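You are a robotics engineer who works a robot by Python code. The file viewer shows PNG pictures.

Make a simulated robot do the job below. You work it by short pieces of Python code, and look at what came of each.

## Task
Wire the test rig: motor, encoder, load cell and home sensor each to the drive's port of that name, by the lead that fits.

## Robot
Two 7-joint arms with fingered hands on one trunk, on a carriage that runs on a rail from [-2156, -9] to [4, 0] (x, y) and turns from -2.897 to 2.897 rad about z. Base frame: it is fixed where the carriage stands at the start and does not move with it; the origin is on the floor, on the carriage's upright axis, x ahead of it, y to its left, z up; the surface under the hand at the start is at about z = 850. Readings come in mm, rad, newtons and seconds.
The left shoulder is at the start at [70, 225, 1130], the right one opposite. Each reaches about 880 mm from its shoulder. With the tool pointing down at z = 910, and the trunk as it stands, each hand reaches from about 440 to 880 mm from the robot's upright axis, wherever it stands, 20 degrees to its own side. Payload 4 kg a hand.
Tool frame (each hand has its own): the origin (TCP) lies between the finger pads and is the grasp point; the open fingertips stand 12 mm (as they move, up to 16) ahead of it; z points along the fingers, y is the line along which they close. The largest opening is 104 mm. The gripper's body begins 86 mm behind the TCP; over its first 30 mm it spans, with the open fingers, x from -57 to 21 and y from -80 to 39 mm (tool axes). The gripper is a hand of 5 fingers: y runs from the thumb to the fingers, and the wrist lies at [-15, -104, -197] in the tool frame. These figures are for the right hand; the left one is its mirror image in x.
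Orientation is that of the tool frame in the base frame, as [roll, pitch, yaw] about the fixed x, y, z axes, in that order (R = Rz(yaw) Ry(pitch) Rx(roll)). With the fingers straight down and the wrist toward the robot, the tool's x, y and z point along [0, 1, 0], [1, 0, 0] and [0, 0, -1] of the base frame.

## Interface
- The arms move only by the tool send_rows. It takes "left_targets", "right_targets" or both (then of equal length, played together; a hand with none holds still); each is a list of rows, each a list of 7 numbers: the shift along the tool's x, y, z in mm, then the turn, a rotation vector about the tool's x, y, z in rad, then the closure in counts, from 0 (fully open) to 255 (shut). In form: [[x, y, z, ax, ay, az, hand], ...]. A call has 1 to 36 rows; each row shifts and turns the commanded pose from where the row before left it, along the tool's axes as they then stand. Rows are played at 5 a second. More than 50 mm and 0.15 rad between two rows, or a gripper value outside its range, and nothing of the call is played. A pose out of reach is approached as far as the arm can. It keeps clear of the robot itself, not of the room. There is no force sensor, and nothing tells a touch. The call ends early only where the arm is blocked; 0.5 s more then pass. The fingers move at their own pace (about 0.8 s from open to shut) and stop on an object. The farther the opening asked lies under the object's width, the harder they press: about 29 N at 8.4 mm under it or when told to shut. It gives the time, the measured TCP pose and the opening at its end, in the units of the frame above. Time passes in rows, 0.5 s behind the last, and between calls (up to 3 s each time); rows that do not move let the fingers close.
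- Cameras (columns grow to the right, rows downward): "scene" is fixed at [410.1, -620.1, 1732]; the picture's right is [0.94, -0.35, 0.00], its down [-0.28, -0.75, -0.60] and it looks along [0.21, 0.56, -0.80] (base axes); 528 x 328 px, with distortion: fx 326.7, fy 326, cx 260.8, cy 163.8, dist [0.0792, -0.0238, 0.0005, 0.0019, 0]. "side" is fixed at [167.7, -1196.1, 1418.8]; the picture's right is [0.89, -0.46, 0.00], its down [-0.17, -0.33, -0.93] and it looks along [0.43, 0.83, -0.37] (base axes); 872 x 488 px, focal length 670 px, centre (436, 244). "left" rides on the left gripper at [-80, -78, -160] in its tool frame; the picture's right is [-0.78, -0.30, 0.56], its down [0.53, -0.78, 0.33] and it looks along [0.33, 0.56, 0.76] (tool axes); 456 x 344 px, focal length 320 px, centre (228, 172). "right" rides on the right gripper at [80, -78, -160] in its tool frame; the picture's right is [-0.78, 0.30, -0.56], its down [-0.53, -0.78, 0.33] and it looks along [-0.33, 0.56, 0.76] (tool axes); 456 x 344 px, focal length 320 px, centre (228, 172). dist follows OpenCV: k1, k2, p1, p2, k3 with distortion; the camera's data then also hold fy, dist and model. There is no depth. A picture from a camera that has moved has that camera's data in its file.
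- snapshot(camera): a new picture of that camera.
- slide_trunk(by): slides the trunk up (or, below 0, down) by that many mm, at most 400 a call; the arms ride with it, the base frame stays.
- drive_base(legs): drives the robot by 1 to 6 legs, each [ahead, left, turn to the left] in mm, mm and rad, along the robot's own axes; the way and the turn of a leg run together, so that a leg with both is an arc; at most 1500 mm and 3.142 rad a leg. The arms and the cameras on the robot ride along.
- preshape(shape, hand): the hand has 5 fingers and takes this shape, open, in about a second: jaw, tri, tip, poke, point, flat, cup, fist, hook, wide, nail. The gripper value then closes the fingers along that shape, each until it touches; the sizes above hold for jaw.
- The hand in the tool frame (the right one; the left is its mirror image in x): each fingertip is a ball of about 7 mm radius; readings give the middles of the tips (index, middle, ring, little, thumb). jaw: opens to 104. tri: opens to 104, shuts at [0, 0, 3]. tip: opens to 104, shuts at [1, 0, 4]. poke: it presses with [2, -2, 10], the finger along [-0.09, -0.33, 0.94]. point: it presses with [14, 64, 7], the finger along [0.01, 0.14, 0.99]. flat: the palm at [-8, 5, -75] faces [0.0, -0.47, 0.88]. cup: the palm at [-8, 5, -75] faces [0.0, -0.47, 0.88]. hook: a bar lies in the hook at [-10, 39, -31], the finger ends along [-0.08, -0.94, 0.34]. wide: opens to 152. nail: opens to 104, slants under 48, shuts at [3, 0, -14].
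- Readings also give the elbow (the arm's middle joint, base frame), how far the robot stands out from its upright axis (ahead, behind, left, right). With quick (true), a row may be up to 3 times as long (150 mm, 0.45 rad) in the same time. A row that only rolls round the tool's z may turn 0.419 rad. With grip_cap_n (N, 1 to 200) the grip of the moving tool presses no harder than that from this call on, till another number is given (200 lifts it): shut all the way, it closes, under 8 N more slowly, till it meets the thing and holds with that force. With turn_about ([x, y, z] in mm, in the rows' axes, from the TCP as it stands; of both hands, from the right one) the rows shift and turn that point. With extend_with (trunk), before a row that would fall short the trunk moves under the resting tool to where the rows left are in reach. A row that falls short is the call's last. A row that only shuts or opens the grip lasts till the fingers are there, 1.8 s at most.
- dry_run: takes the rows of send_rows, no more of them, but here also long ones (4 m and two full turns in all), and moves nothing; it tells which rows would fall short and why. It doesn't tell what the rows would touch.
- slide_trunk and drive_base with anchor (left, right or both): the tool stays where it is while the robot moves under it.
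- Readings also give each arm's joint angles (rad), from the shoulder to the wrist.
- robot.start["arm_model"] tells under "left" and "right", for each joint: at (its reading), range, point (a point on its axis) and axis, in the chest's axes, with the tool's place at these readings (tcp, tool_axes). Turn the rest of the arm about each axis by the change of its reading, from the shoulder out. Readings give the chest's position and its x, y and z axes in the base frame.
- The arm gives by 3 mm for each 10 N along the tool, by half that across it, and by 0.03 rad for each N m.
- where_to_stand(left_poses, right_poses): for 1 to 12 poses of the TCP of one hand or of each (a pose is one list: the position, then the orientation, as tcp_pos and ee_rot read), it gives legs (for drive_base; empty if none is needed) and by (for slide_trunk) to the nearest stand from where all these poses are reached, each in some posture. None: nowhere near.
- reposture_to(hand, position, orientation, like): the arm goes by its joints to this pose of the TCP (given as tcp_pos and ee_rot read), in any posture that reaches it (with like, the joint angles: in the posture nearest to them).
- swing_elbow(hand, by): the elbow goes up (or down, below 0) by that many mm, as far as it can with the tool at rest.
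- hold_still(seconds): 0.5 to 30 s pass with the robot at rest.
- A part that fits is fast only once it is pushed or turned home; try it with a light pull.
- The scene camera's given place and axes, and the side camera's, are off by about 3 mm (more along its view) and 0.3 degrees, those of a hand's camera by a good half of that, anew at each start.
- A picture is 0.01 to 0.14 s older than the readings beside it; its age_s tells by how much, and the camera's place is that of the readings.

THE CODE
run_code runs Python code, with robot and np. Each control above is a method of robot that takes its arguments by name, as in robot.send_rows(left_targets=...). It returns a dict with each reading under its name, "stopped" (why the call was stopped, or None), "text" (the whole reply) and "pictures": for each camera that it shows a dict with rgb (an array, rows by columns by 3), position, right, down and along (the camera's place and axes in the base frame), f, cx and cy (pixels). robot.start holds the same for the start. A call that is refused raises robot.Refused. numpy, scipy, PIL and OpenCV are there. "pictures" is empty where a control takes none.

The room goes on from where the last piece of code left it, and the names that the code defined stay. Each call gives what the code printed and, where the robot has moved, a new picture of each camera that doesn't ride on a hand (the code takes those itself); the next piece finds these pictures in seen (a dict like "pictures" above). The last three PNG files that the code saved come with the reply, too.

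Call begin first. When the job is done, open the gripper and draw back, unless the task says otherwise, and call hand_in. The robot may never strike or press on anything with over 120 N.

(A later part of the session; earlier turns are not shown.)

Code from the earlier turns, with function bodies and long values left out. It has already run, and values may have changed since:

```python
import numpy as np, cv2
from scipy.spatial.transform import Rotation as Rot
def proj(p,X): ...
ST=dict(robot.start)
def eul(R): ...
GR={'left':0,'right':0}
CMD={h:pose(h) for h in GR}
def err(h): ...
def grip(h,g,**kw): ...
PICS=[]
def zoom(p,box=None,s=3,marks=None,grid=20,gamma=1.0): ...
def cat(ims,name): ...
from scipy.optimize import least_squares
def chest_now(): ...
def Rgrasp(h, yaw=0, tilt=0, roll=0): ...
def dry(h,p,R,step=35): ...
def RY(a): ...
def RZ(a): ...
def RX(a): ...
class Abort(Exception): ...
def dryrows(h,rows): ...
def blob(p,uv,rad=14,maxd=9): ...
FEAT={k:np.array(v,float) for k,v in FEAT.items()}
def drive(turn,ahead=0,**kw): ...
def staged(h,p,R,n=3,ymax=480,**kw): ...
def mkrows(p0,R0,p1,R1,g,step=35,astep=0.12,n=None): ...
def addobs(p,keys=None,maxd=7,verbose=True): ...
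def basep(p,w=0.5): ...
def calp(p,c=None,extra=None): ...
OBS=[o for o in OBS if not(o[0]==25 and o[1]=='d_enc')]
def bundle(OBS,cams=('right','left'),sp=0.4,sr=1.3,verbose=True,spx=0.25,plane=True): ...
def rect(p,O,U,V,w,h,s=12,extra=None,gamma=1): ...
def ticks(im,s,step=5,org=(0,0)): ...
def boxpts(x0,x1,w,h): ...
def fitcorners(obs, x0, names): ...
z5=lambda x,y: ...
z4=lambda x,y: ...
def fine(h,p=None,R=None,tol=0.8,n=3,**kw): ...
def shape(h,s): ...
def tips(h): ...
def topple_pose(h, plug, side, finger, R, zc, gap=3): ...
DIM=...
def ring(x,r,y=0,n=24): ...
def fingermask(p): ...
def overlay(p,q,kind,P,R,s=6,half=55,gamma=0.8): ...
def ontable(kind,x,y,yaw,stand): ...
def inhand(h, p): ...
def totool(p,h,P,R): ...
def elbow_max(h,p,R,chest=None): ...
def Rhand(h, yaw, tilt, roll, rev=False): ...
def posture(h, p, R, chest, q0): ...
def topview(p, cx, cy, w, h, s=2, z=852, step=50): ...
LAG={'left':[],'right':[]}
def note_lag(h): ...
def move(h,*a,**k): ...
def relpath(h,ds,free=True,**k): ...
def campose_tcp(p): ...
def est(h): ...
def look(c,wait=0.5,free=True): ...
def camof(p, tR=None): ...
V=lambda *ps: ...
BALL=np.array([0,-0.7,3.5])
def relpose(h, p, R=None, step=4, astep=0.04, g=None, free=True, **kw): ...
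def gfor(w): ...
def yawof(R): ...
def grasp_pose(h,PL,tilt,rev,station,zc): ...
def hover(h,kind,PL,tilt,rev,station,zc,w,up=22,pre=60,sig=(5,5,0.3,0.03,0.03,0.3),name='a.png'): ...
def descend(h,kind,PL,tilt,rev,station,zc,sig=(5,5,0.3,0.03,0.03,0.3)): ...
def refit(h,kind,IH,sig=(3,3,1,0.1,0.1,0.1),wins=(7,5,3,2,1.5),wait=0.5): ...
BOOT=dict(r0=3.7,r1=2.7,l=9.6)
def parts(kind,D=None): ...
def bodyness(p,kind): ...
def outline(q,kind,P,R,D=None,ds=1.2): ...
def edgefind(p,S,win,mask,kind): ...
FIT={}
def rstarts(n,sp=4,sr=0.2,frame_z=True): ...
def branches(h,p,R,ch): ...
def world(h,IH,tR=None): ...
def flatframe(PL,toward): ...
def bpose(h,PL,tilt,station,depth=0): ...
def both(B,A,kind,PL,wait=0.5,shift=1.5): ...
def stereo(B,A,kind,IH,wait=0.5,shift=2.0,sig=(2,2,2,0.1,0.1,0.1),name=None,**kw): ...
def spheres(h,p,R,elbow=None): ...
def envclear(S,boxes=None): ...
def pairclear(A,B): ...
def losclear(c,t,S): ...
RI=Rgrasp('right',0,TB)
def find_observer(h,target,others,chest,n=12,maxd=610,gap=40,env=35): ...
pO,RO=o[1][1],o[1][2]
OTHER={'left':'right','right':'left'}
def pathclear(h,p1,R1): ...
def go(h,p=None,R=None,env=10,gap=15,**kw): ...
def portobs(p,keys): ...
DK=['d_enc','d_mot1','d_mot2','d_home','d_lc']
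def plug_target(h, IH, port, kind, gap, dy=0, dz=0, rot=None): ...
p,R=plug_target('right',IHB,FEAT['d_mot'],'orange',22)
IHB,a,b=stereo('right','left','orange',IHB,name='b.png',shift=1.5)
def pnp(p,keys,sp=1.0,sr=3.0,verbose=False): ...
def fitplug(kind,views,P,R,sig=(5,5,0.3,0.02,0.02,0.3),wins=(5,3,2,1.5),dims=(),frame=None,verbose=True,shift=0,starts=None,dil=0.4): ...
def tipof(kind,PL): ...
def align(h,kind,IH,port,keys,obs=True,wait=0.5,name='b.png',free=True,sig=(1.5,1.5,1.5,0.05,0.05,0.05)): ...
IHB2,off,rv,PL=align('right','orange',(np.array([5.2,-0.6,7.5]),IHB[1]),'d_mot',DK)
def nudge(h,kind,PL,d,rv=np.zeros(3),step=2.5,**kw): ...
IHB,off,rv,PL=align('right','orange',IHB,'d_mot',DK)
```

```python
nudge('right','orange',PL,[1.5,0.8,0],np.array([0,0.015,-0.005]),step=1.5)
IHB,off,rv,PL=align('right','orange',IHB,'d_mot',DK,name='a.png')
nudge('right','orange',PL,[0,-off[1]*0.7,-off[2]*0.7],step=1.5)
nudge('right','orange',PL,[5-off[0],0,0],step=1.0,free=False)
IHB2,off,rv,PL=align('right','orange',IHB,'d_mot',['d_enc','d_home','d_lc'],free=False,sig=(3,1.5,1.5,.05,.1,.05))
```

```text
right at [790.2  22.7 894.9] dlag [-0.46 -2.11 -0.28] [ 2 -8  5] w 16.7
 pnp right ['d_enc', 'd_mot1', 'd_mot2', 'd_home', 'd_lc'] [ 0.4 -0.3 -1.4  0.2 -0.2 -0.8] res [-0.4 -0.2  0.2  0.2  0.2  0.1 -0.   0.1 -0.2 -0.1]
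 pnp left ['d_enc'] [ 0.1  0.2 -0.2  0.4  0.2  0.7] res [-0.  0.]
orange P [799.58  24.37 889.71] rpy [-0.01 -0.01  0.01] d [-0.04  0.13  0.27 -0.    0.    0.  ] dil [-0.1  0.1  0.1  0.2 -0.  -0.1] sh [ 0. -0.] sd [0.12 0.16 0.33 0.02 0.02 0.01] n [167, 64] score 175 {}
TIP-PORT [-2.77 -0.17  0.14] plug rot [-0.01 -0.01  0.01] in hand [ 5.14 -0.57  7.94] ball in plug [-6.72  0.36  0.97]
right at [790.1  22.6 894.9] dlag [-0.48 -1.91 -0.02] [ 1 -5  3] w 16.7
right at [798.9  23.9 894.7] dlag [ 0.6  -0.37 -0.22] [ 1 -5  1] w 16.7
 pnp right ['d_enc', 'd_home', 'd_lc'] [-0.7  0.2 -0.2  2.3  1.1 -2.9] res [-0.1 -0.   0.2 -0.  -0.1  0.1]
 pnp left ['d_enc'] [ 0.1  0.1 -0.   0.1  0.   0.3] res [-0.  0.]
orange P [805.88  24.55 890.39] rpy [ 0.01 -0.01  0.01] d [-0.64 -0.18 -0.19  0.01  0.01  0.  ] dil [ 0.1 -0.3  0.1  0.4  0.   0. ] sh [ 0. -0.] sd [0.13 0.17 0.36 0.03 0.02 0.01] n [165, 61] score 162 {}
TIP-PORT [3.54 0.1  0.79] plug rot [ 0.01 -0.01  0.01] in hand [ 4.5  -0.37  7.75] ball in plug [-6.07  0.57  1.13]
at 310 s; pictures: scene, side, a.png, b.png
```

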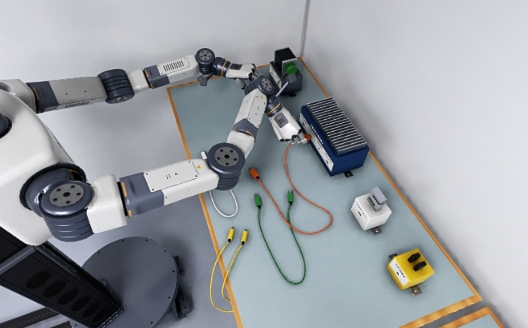

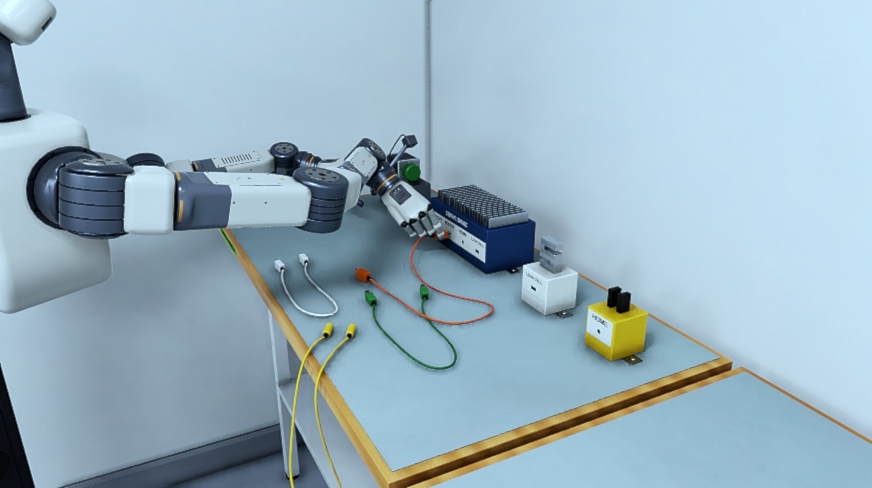

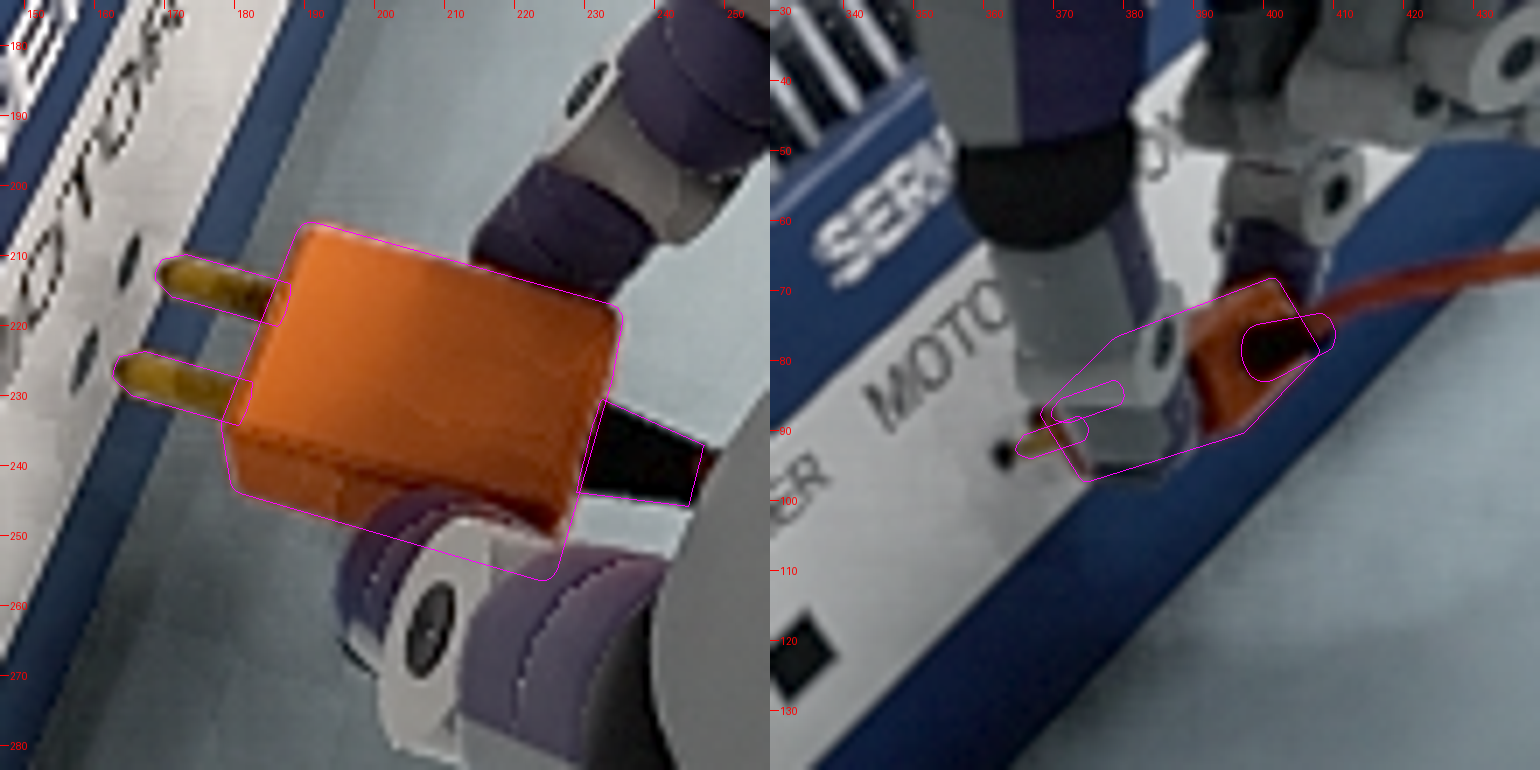

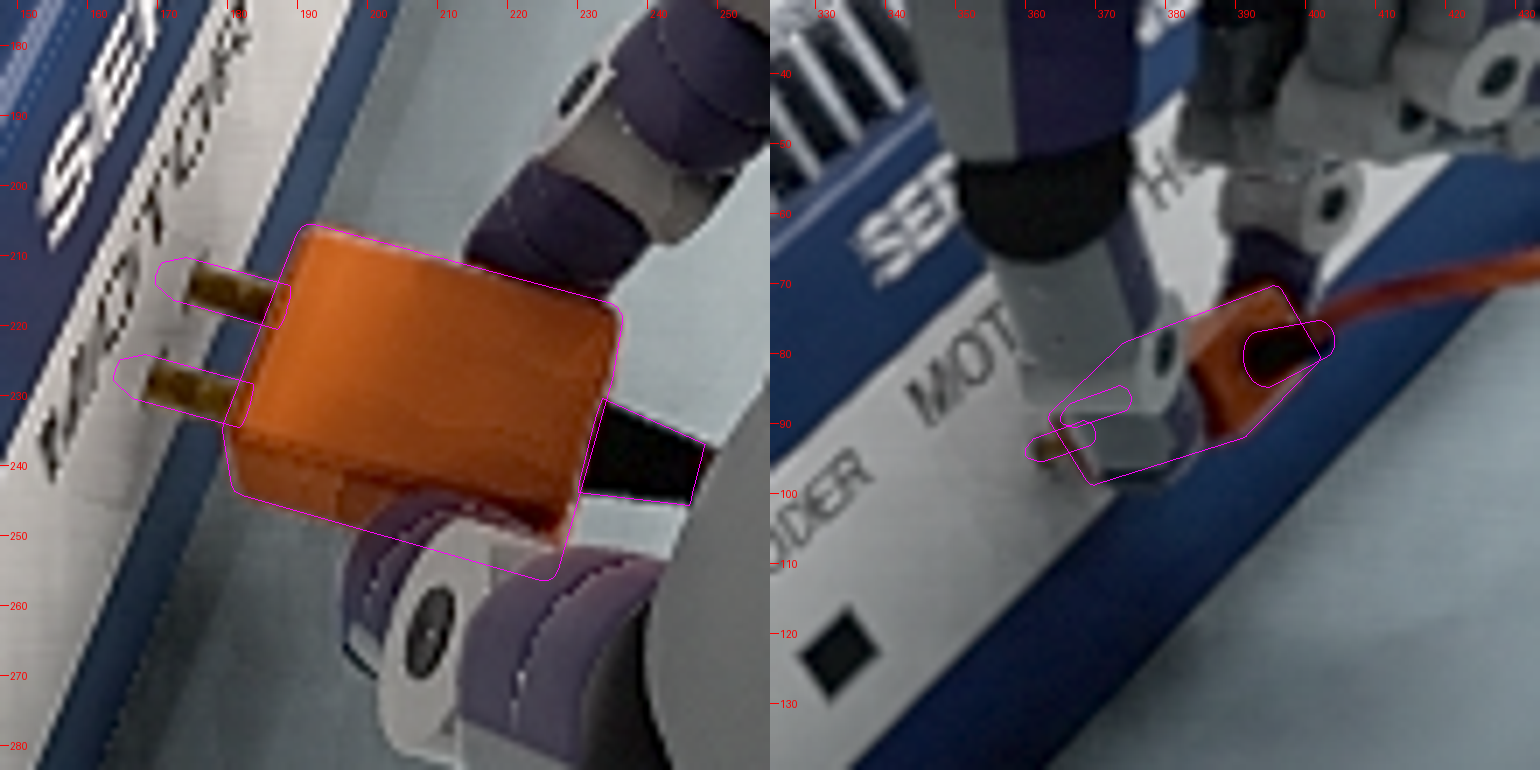

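```python
grip('right',255,grip_cap_n=18)
nudge('right','orange',PL,[5,0,-0.3],step=1.0,free=False)
IHB2,off,rv,PL=align('right','orange',IHB2,'d_mot',['d_enc','d_home','d_lc'],free=False,sig=(3,1.5,1.5,.05,.1,.05),name='a.png')
if off[0]>6:
    nudge('right','orange',PL,[12.8-off[0],0,0],step=1.0,free=False)
    IHB2,off,rv,PL=align('right','orange',IHB2,'d_mot',['d_enc','d_home','d_lc'],free=False,sig=(3,1.5,1.5,.05,.1,.05))
```

```text
right width 14.8 tips [[-0.3, 15.3, 3.9], [-7.8, -3.3, -59.2], [-24.7, -4.0, -64.6], [-36.3, -4.1, -69.9], [-1.6, -15.4, 2.0]]
right at [801.   23.  895.6] dlag [-2.3  -1.27  0.98] [-3  0  2] w 14.8
 pnp right ['d_home', 'd_lc'] [ 0.2  1.7 -0.2  1.1 -0.2  0.4] res [-0.   0.1  0.  -0.1]
 pnp left ['d_enc'] [ 0.   0.1 -0.   0.1 -0.   0.2] res [-0.  0.]
orange P [808.22  25.44 891.11] rpy [ 0.01 -0.02 -0.02] d [-1.04  0.19 -0.14  0.01 -0.02 -0.03] dil [-0.  -0.4  0.1  0.3 -0.  -0.1] sh [ 0. -0.] sd [0.12 0.18 0.37 0.03 0.02 0.01] n [159, 55] score 152 {}
TIP-PORT [5.87 0.26 1.91] plug rot [ 0.01 -0.02 -0.02] in hand [ 3.56 -0.55  7.3 ] ball in plug [-5.02  0.21  1.35]
at 314 s; pictures: scene, side, a.png
```

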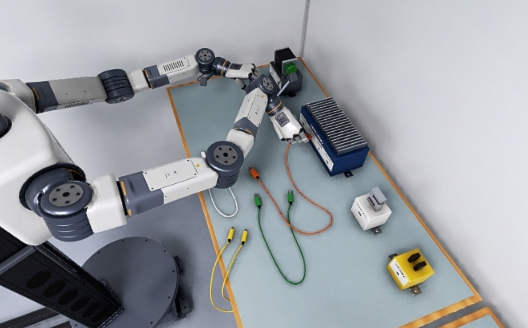

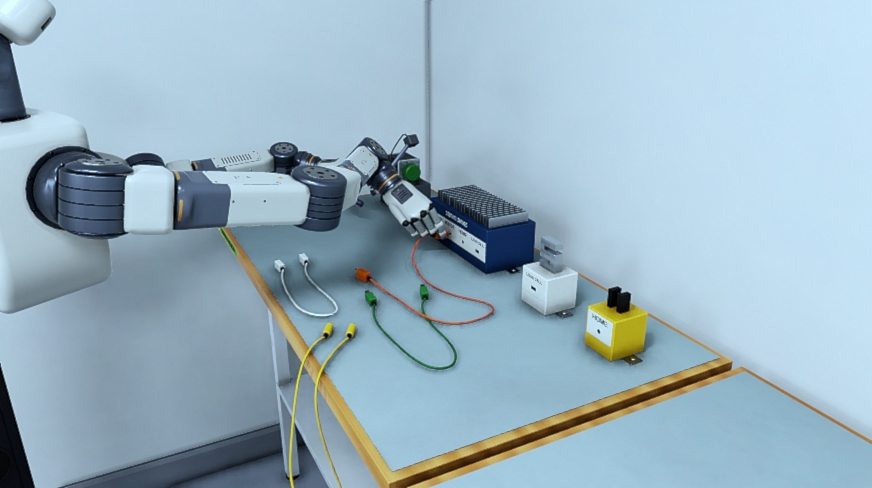

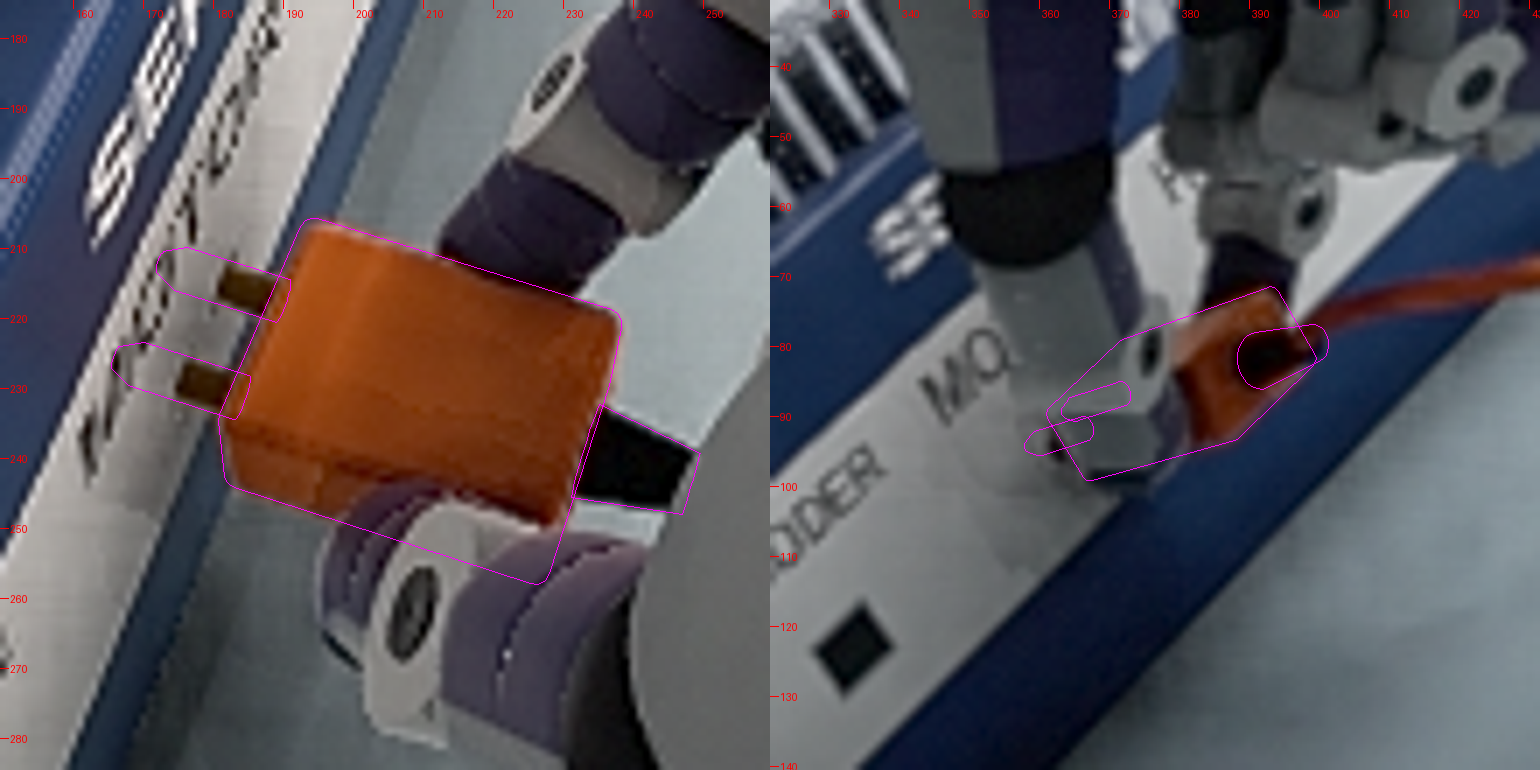

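```python
print(ST['t'], ST['right_tcp_pos'], CMD['right'][0])
nudge('right','orange',PL,[4.5,0,-1.5],step=1.0,free=False)
IHB2,off,rv,PL=align('right','orange',IHB2,'d_mot',['d_enc','d_home','d_lc'],free=False,sig=(3,1.5,1.5,.05,.1,.05),name='a.png')
print(ST['right_width'],ST['right_fingertips'])
```

```text
313.6 [801.0, 23.2, 895.6] [804.22  23.38 894.48]
right at [802.7  23.  895.1] dlag [-5.1  -1.27  1.98] [-4  3  2] w 14.5
 pnp right ['d_home', 'd_lc'] [ 0.2  3.1  0.1  0.1 -0.4 -0. ] res [-0.1  0.1  0.1 -0.1]
 pnp left ['d_enc', 'd_home'] [ 0.8 -4.3 -0.8 -2.2  1.   8.6] res [ 0.3 -0.  -0.2  0. ]
orange P [809.72  26.56 890.85] rpy [ 0.   -0.04 -0.04] d [-0.24  0.03 -0.18 -0.   -0.02 -0.02] dil [-0.  -0.3  0.1  0.1 -0.  -0.1] sh [-0.  0.] sd [0.13 0.18 0.36 0.03 0.02 0.01] n [142, 56] score 133 {}
TIP-PORT [7.33 0.78 2.  ] plug rot [ 0.   -0.04 -0.04] in hand [ 3.26 -0.57  7.31] ball in plug [-4.75  0.07  1.6 ]
14.7 [[1.2, 13.8, 4.1], [-7.8, -3.3, -59.2], [-24.7, -4.0, -64.6], [-36.3, -4.1, -69.9], [0.7, -16.1, 3.3]]
at 316 s; pictures: scene, side, a.png
```

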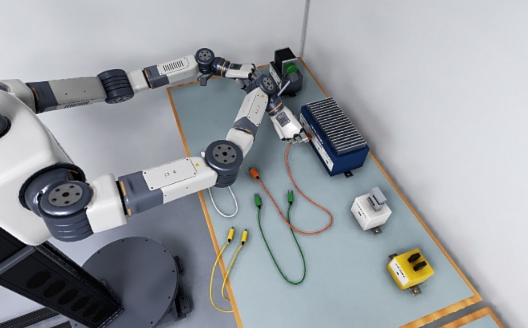

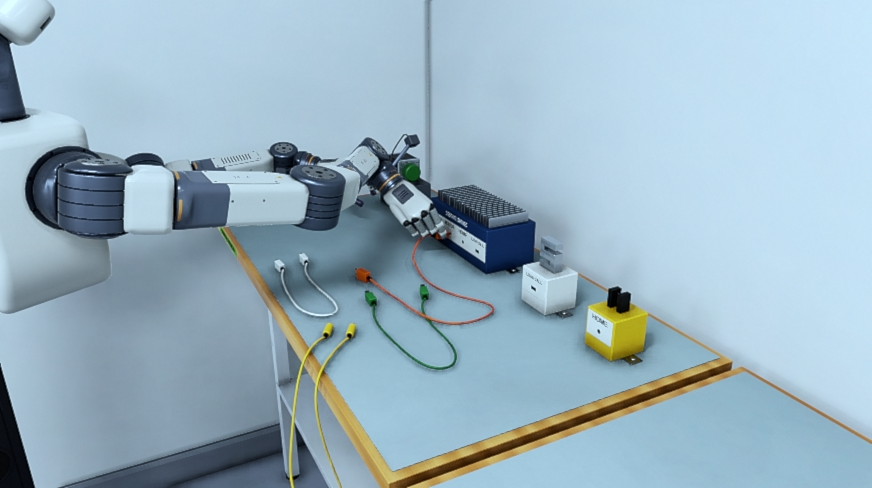

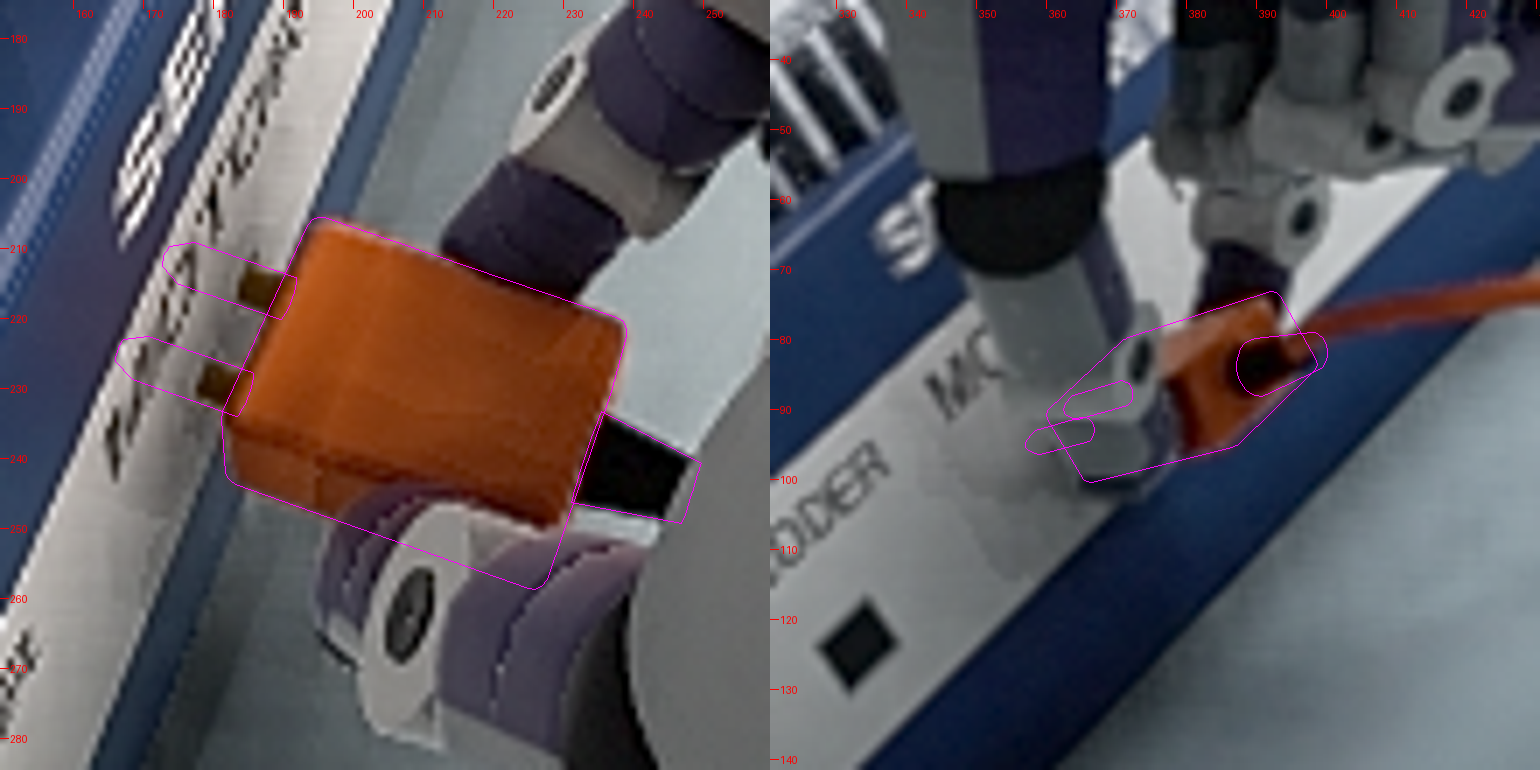

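```python
def force(h):
    e,er=err(h);m=np.mean(LAG[h][-8:],0);R=CMD[h][1];v=R.T@(e-m[:3])
    return R@(v/np.array([0.15,0.15,0.3]))
print('force',force('right'))
nudge('right','orange',PL,[-5,0,1.0],step=1.0,free=False)
print('force',force('right'))
IHB2,off,rv,PL=align('right','orange',IHB2,'d_mot',['d_enc','d_lc'],free=False,sig=(3,1.5,1.5,.05,.1,.05),name='a.png')
cat([zoom(PICS[-2],s=2),zoom(PICS[-1],s=2)],'b.png')
```

```text
force [-25.97  -8.2    0.91]
right at [802.1  24.9 894.5] dlag [-0.7   0.63  0.38] [-4  1  5] w 14.8
force [-3.33  4.14  0.55]
 pnp right ['d_enc', 'd_lc'] [ 0.6  0.7  0.1  1.7 -1.  -3.3] res [-0.  -0.   0.1  0. ]
 pnp left ['d_enc'] [ 0.   0.1 -0.3  0.5  0.5  0.3] res [0. 0.]
orange P [810.4   26.48 890.79] rpy [ 0.01 -0.04 -0.06] d [ 1.05  0.3   0.65  0.   -0.   -0.02] dil [-0.  -0.2  0.1  0.4 -0.  -0. ] sh [ 0.  -0.1] sd [0.15 0.19 0.39 0.03 0.02 0.01] n [146, 56] score 136 {}
TIP-PORT [7.98 0.14 2.07] plug rot [ 0.01 -0.04 -0.06] in hand [ 4.49 -0.88  7.34] ball in plug [-5.81 -0.38  1.01]
at 318 s; pictures: scene, side, a.png, b.png
```

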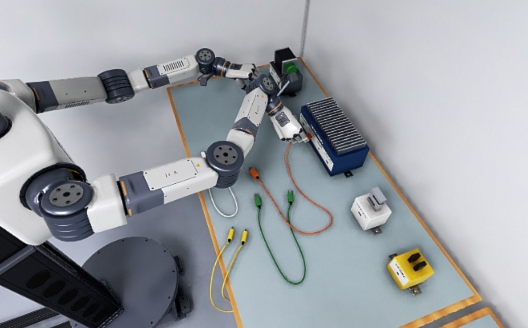

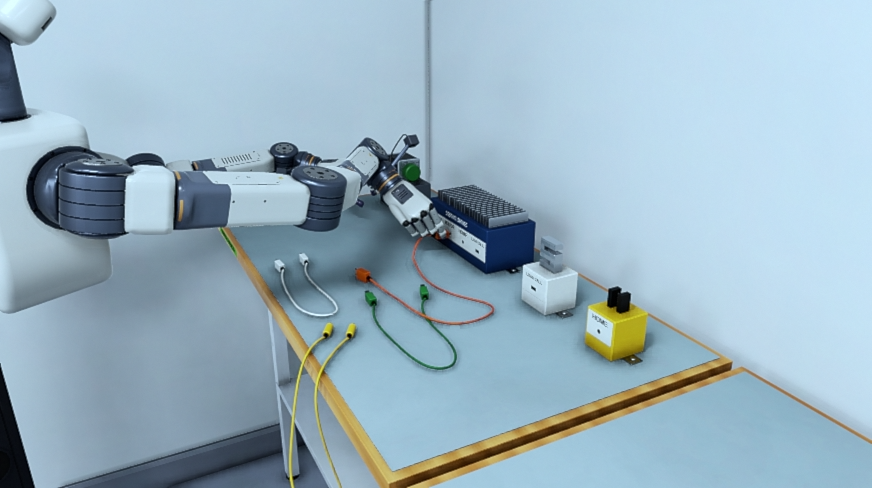

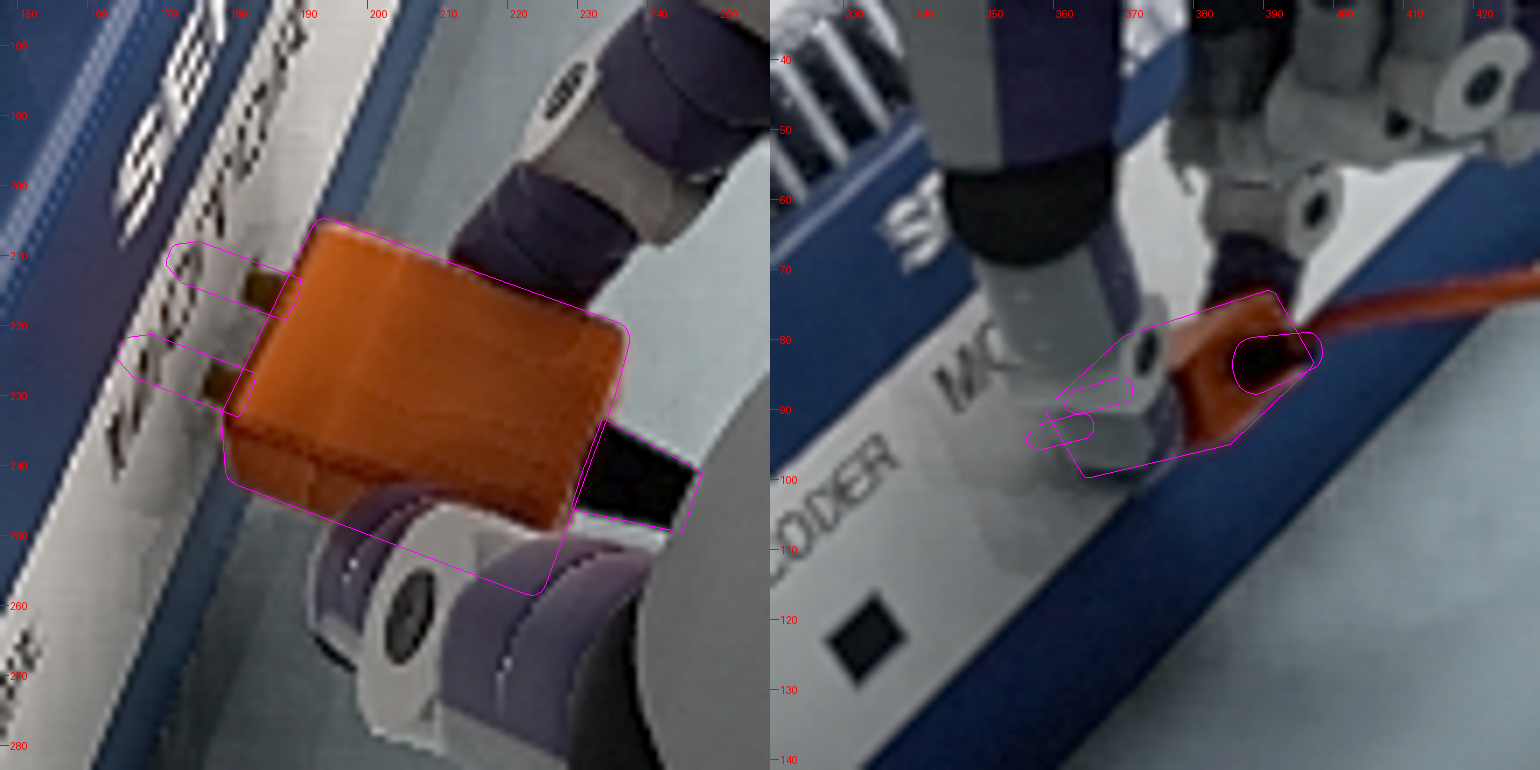

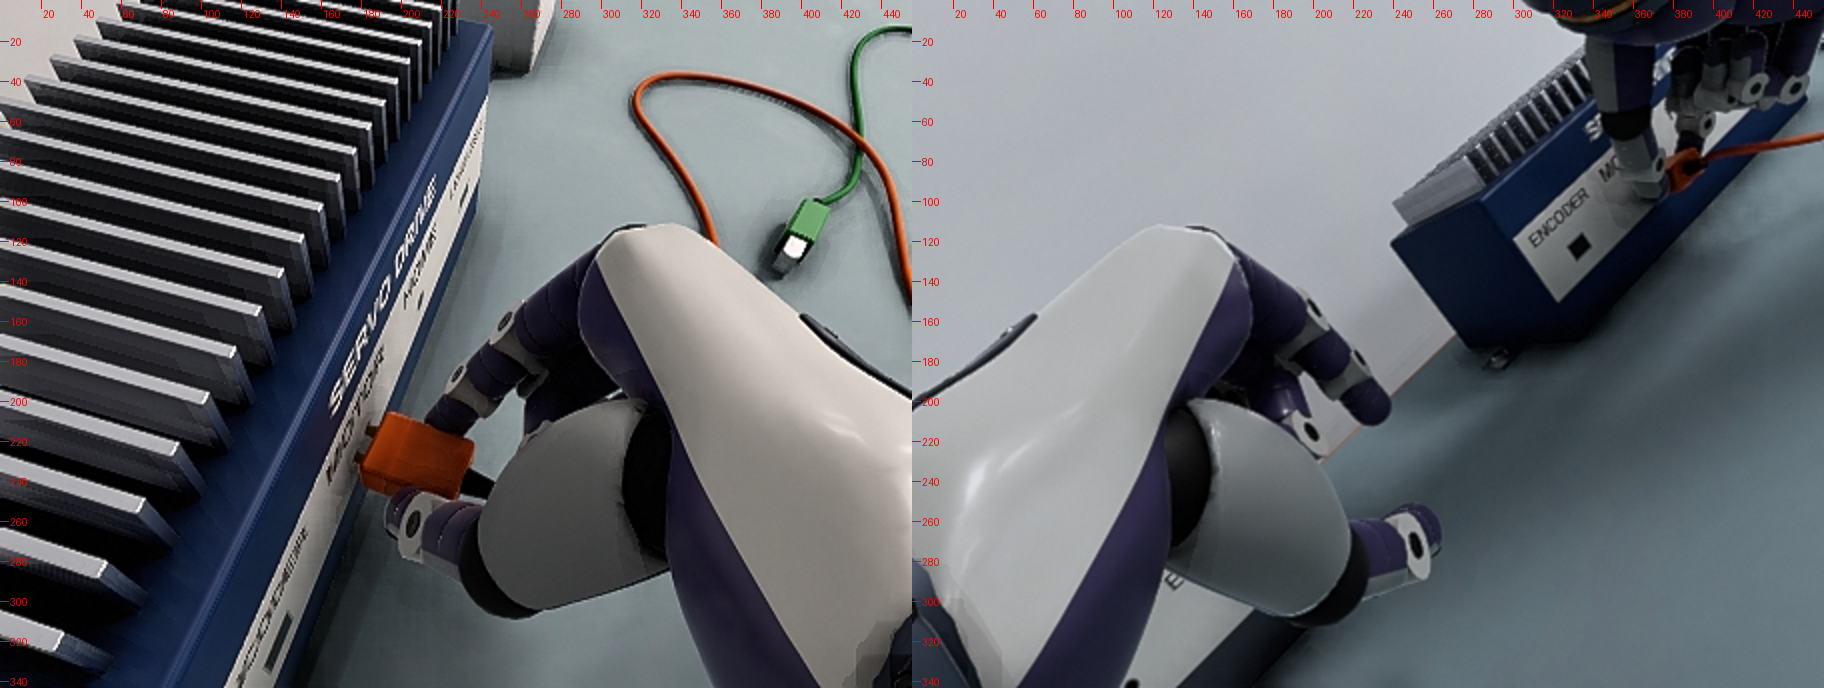

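```python
nudge('right','orange',PL,[0,-1.6,-1.3],step=1.0,free=False)
def wiggle(h,dx,n=8,amp=(1.0,0.7)):
    ds=[];prev=np.zeros(3)
    for i in range(1,n+1):
        k=0 if i==n else 1
        cur=np.array([dx*i/n,k*amp[0]*np.cos(i*np.pi/2),k*amp[1]*np.sin(i*np.pi/2)]);ds.append(cur-prev);prev=cur
    relpath(h,ds,step=10,free=False);print('force',force(h))
grip('right',255,grip_cap_n=24)
wiggle('right',6,n=12)
IHB2,off,rv,PL=align('right','orange',IHB2,'d_mot',['d_enc','d_lc'],free=False,sig=(3,1.5,1.5,.05,.1,.05),name='a.png')
```

```text
right at [800.9  23.3 894. ] dlag [-1.9   0.63  1.18] [0 2 3] w 15.3
right width 15.0 tips [[-0.1, 12.9, 4.2], [-7.8, -3.3, -59.2], [-24.7, -4.0, -64.6], [-36.3, -4.1, -69.9], [1.3, -16.9, 3.4]]
right at [803.3  23.9 894.5] lag [-6.42  2.12  1.82] [3 0 3] w 14.3
force [-28.58   7.8   -1.18]
 pnp right ['d_enc', 'd_lc'] [ 1.1  0.4 -0.7  5.5 -1.  -3.3] res [-0.  -0.   0.   0.1]
 pnp left ['d_enc'] [-0.1 -0.1  0.  -0.1  0.  -0.4] res [ 0. -0.]
orange P [810.74  26.37 890.35] rpy [ 0.02 -0.02 -0.04] d [-1.36  0.47  0.69  0.    0.02  0.02] dil [-0.1 -0.2 -0.   0.6 -0.  -0. ] sh [ 0.  -0.1] sd [0.14 0.19 0.42 0.03 0.02 0.01] n [128, 55] score 126 {}
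TIP-PORT [8.36 0.45 1.  ] plug rot [ 0.02 -0.02 -0.04] in hand [ 3.72 -1.31  6.01] ball in plug [-4.47 -0.7   0.17]
at 323 s; pictures: scene, side, a.png
```

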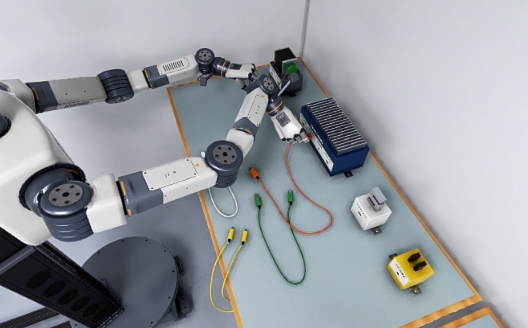

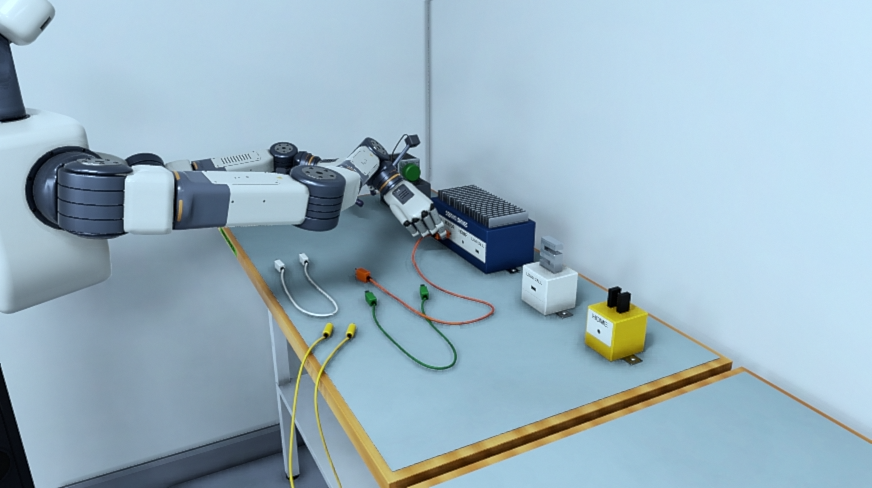

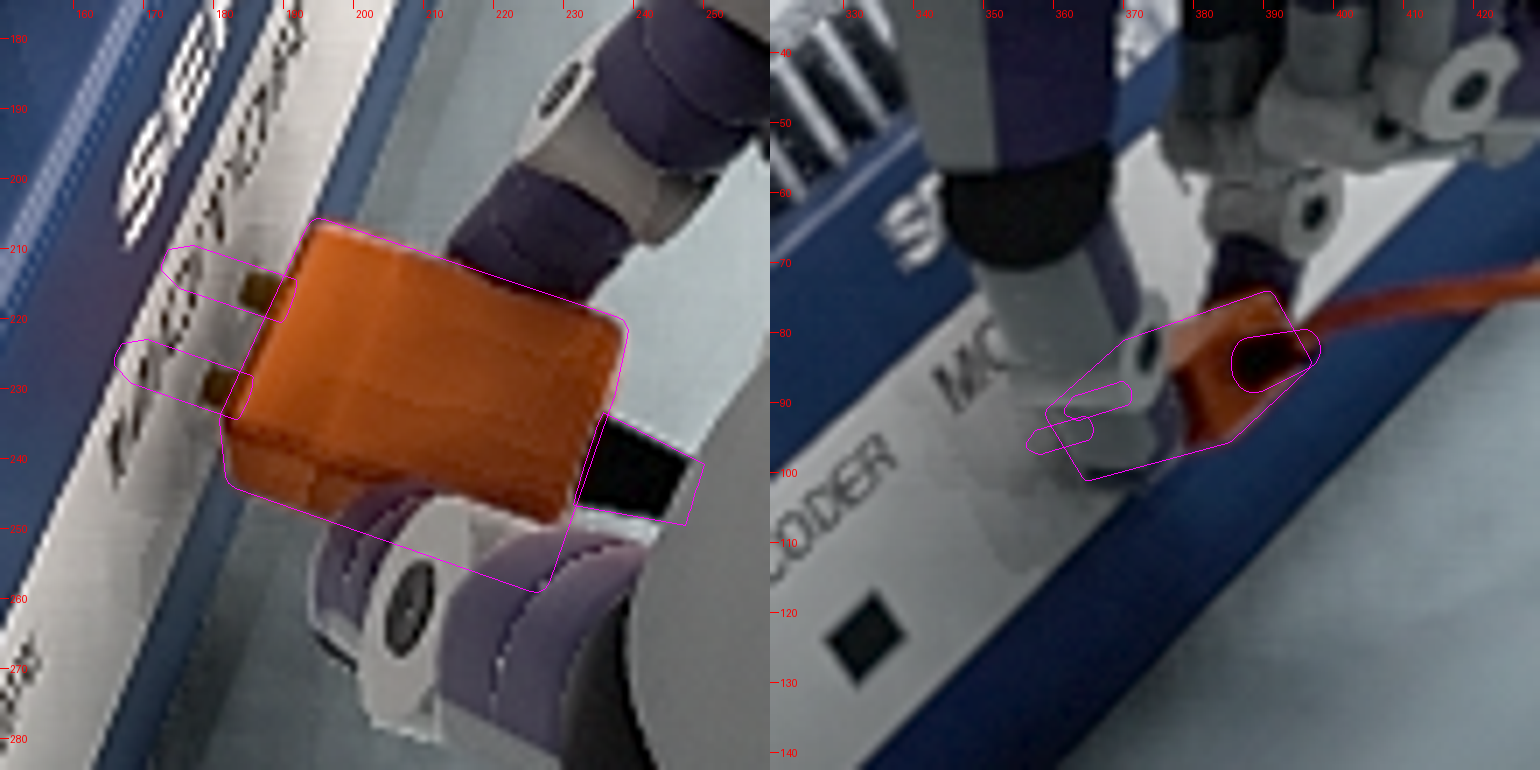

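```python
print(ST['chest position'],ST['chest axes'],ST['right_joint angles'])
relpath('right',[[-4.8,0.8,1.2]],step=1,free=False);print(force('right'))
a0=look('right',0.5,free=False)
grip('right',gfor(32))
a1=look('right',1.0,free=True);print(force('right'),ST['chest position'])
IH3,off,rv,PL=align('right','orange',IHB2,'d_mot',['d_enc','d_lc'],free=True,sig=(3,2,2,.05,.1,.1),name='a.png')
cat([zoom(x,(150,180,260,280),s=7,gamma=0.7) for x in (a0,a1)],'b.png')
```

```text
[-2.0, -0.8, 1127.1] [[0.9045, 0.4265, 0.0015], [-0.4265, 0.9045, -0.001], [-0.0017, 0.0003, 1.0]] [1.36, 0.325, -1.363, 0.864, 0.518, -1.827, 2.648]
right at [803.   24.  895.8] lag [-1.92  1.42  1.92] [ 1 -1  3] w 14.6
[-2.91  3.35  6.15]
right width 34.6 tips [[0.1, 24.3, 4.4], [-7.7, -1.9, -48.5], [-24.7, -6.1, -57.8], [-36.7, -8.4, -63.0], [-0.3, -25.7, 3.4]]
[-6.49 -4.77 -1.58] [-0.3, 0.4, 1126.5]
 pnp right ['d_enc', 'd_lc'] [-0.   2.   2.3  0.1 -0.4 -3.5] res [-0.   0.   0.1 -0. ]
 pnp left ['d_enc'] [ 0.   0.2 -0.5  1.   1.   0.5] res [0. 0.]
orange P [810.7   26.34 889.83] rpy [ 0.02 -0.01 -0.04] d [ 0.61  0.35 -3.75  0.01  0.02  0.01] dil [ 0.1 -0.3  0.2  0.3 -0.  -0.1] sh [0. 0.] sd [0.12 0.16 0.34 0.03 0.02 0.01] n [173, 48] score 170 {}
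TIP-PORT [8.33 0.49 0.15] plug rot [ 0.02 -0.01 -0.04] in hand [ 2.17 -1.73  9.46] ball in plug [-5.05 -0.97  3.86]
at 328 s; pictures: scene, side, a.png, b.png
```

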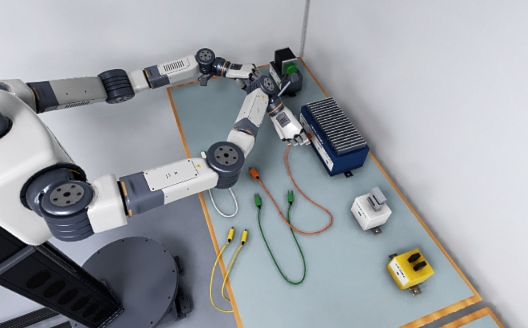

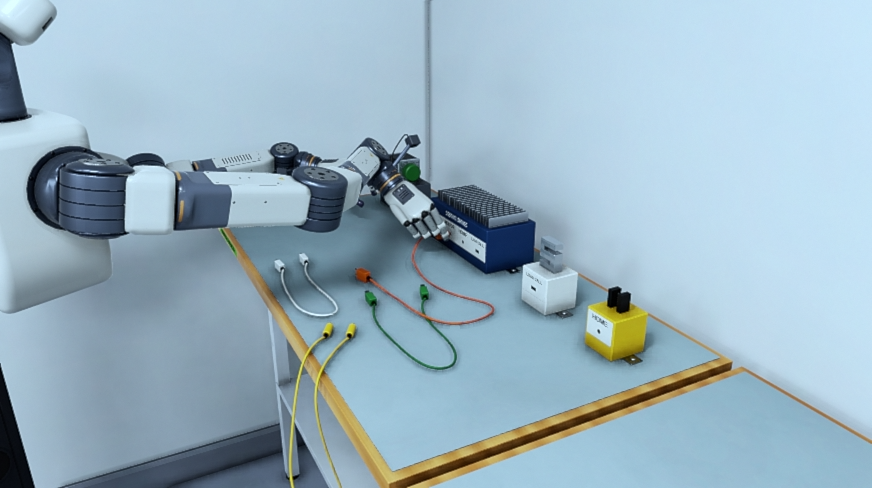

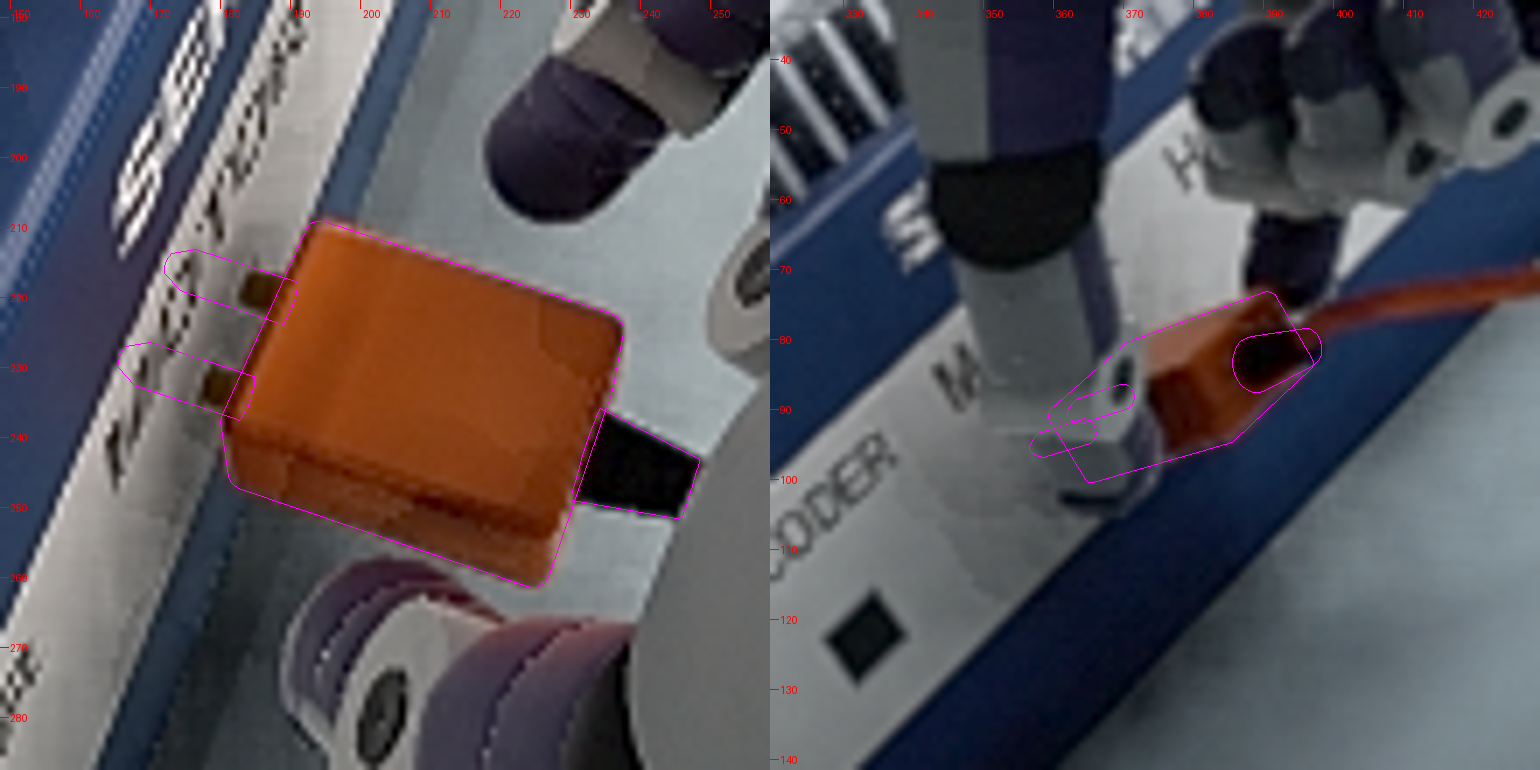

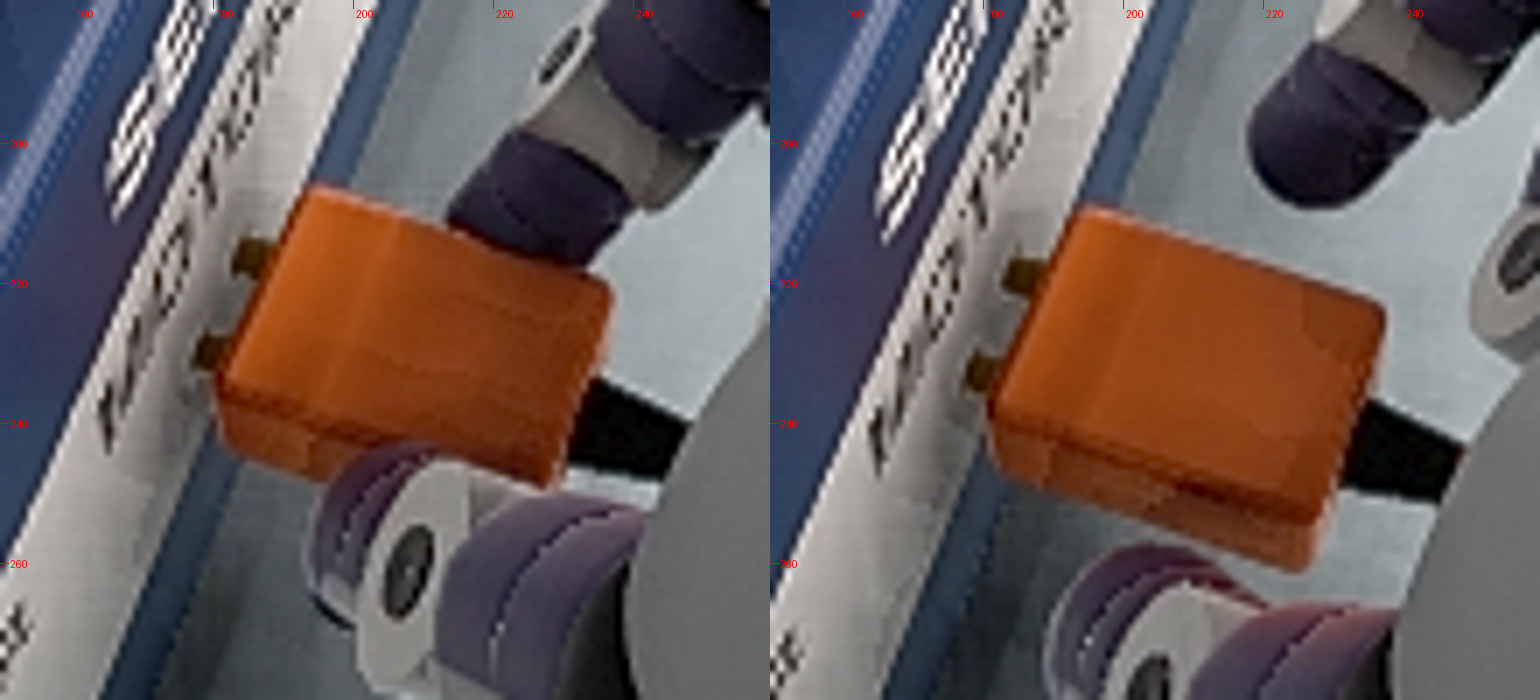

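```python
LAG['right']=[];note_lag('right');look('right',0)
for d in ([-1,0,0],[1,0,0]):
    relpath('right',[d],step=1);a=look('right',0)
t,R=est('right');print('est',t,np.std(LAG['right'],0)[:3])
PLw=fitplug('orange',V(a),np.array([810.7,26.3,889.9]),RZ(-0.04),sig=(3,3,0.2,0.02,0.02,0.05))
print('ball in plug',PLw[1].T@(t+R@BALL-PLw[0]))
G=PLw[0]+PLw[1]@[-5.5,0,0]
relpose('right',G-R@BALL,R,step=1)
a=look('right',0.5)
grip('right',255,grip_cap_n=29)
def pushstep(h,kind,dx,port,keys,IH,dy=0,dz=0,name='a.png',obs=True):
    c0=np.array(ST['chest position'])
    relpath(h,[[dx,dy,dz]],step=0.8,free=False)
    print('force',force(h),'chest',ST['chest position'],'w',ST[h+'_width'])
    return align(h,kind,IH,port,keys,free=False,sig=(3,1.5,1.0,.05,.05,.05),name=name,obs=obs)
t,R=est('right');IH=(R.T@(PLw[0]-t),R.T@PLw[1])
IH,off,rv,PL=pushstep('right','orange',7,'d_mot',['d_enc','d_lc'],IH,dy=-1.2,dz=-1.5)
if off[0]<10.5:
    IH,off,rv,PL=pushstep('right','orange',3,'d_mot',['d_enc','d_lc'],IH,dz=-0.7,name='b.png')
```

```text
right at [802.8  22.4 894.2] lag [-1.12 -0.18  0.32] [ 2 -4 -1] w 34.7
right at [805.1  21.7 894.3] lag [ 0.18 -0.88  0.42] [ 2 -4 -1] w 34.7
est [803.88  22.22 894.54] [0.74 0.26 0.52]
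orange P [809.77  24.58 889.9 ] rpy [ 0.01 -0.01 -0.04] d [-0.93 -1.72 -0.    0.01 -0.01  0.  ] dil [-0.1 -0.1  0.1] sh [] sd [0.11 0.1  0.2  0.02 0.02 0.01] n [168] score 131 {}
ball in plug [-3.87 -1.88  1.76]
right at [802.6  25.6 892.8] dlag [0.26 1.43 0.02] [-1  0  0] w 34.7
right width 14.3 tips [[1.1, 12.4, 3.9], [-8.4, -3.3, -51.7], [-25.3, -6.5, -60.8], [-35.8, -7.8, -65.6], [-0.2, -17.8, 3.3]]
right at [805.8  22.9 893.2] lag [-4.58 -0.43  2.58] [ 3 -1 -4] w 14.3
force [-16.53  -2.16   2.43] chest [-2.4, -0.8, 1126.7] w 14.3
 pnp right ['d_lc'] [ 0.6  0.7 -0.7  2.6 -0.6  1.2] res [-0.  0.]
 pnp left ['d_enc'] [-0.1 -0.1 -0.1  0.   0.2 -0.4] res [ 0. -0.]
orange P [813.18  24.92 889.76] rpy [ 0.01 -0.04  0.01] d [-0.97  0.5   0.48  0.   -0.04  0.05] dil [-0.1 -0.   0.1  0.4 -0.  -0.1] sh [ 0.  -0.1] sd [0.13 0.2  0.41 0.03 0.02 0.01] n [150, 42] score 135 {}
TIP-PORT [10.81  0.41  1.12] plug rot [ 0.01 -0.04  0.01] in hand [ 4.13 -0.9   5.77] ball in plug [-4.71 -0.05 -0.14]
at 336 s; pictures: scene, side, a.png
```

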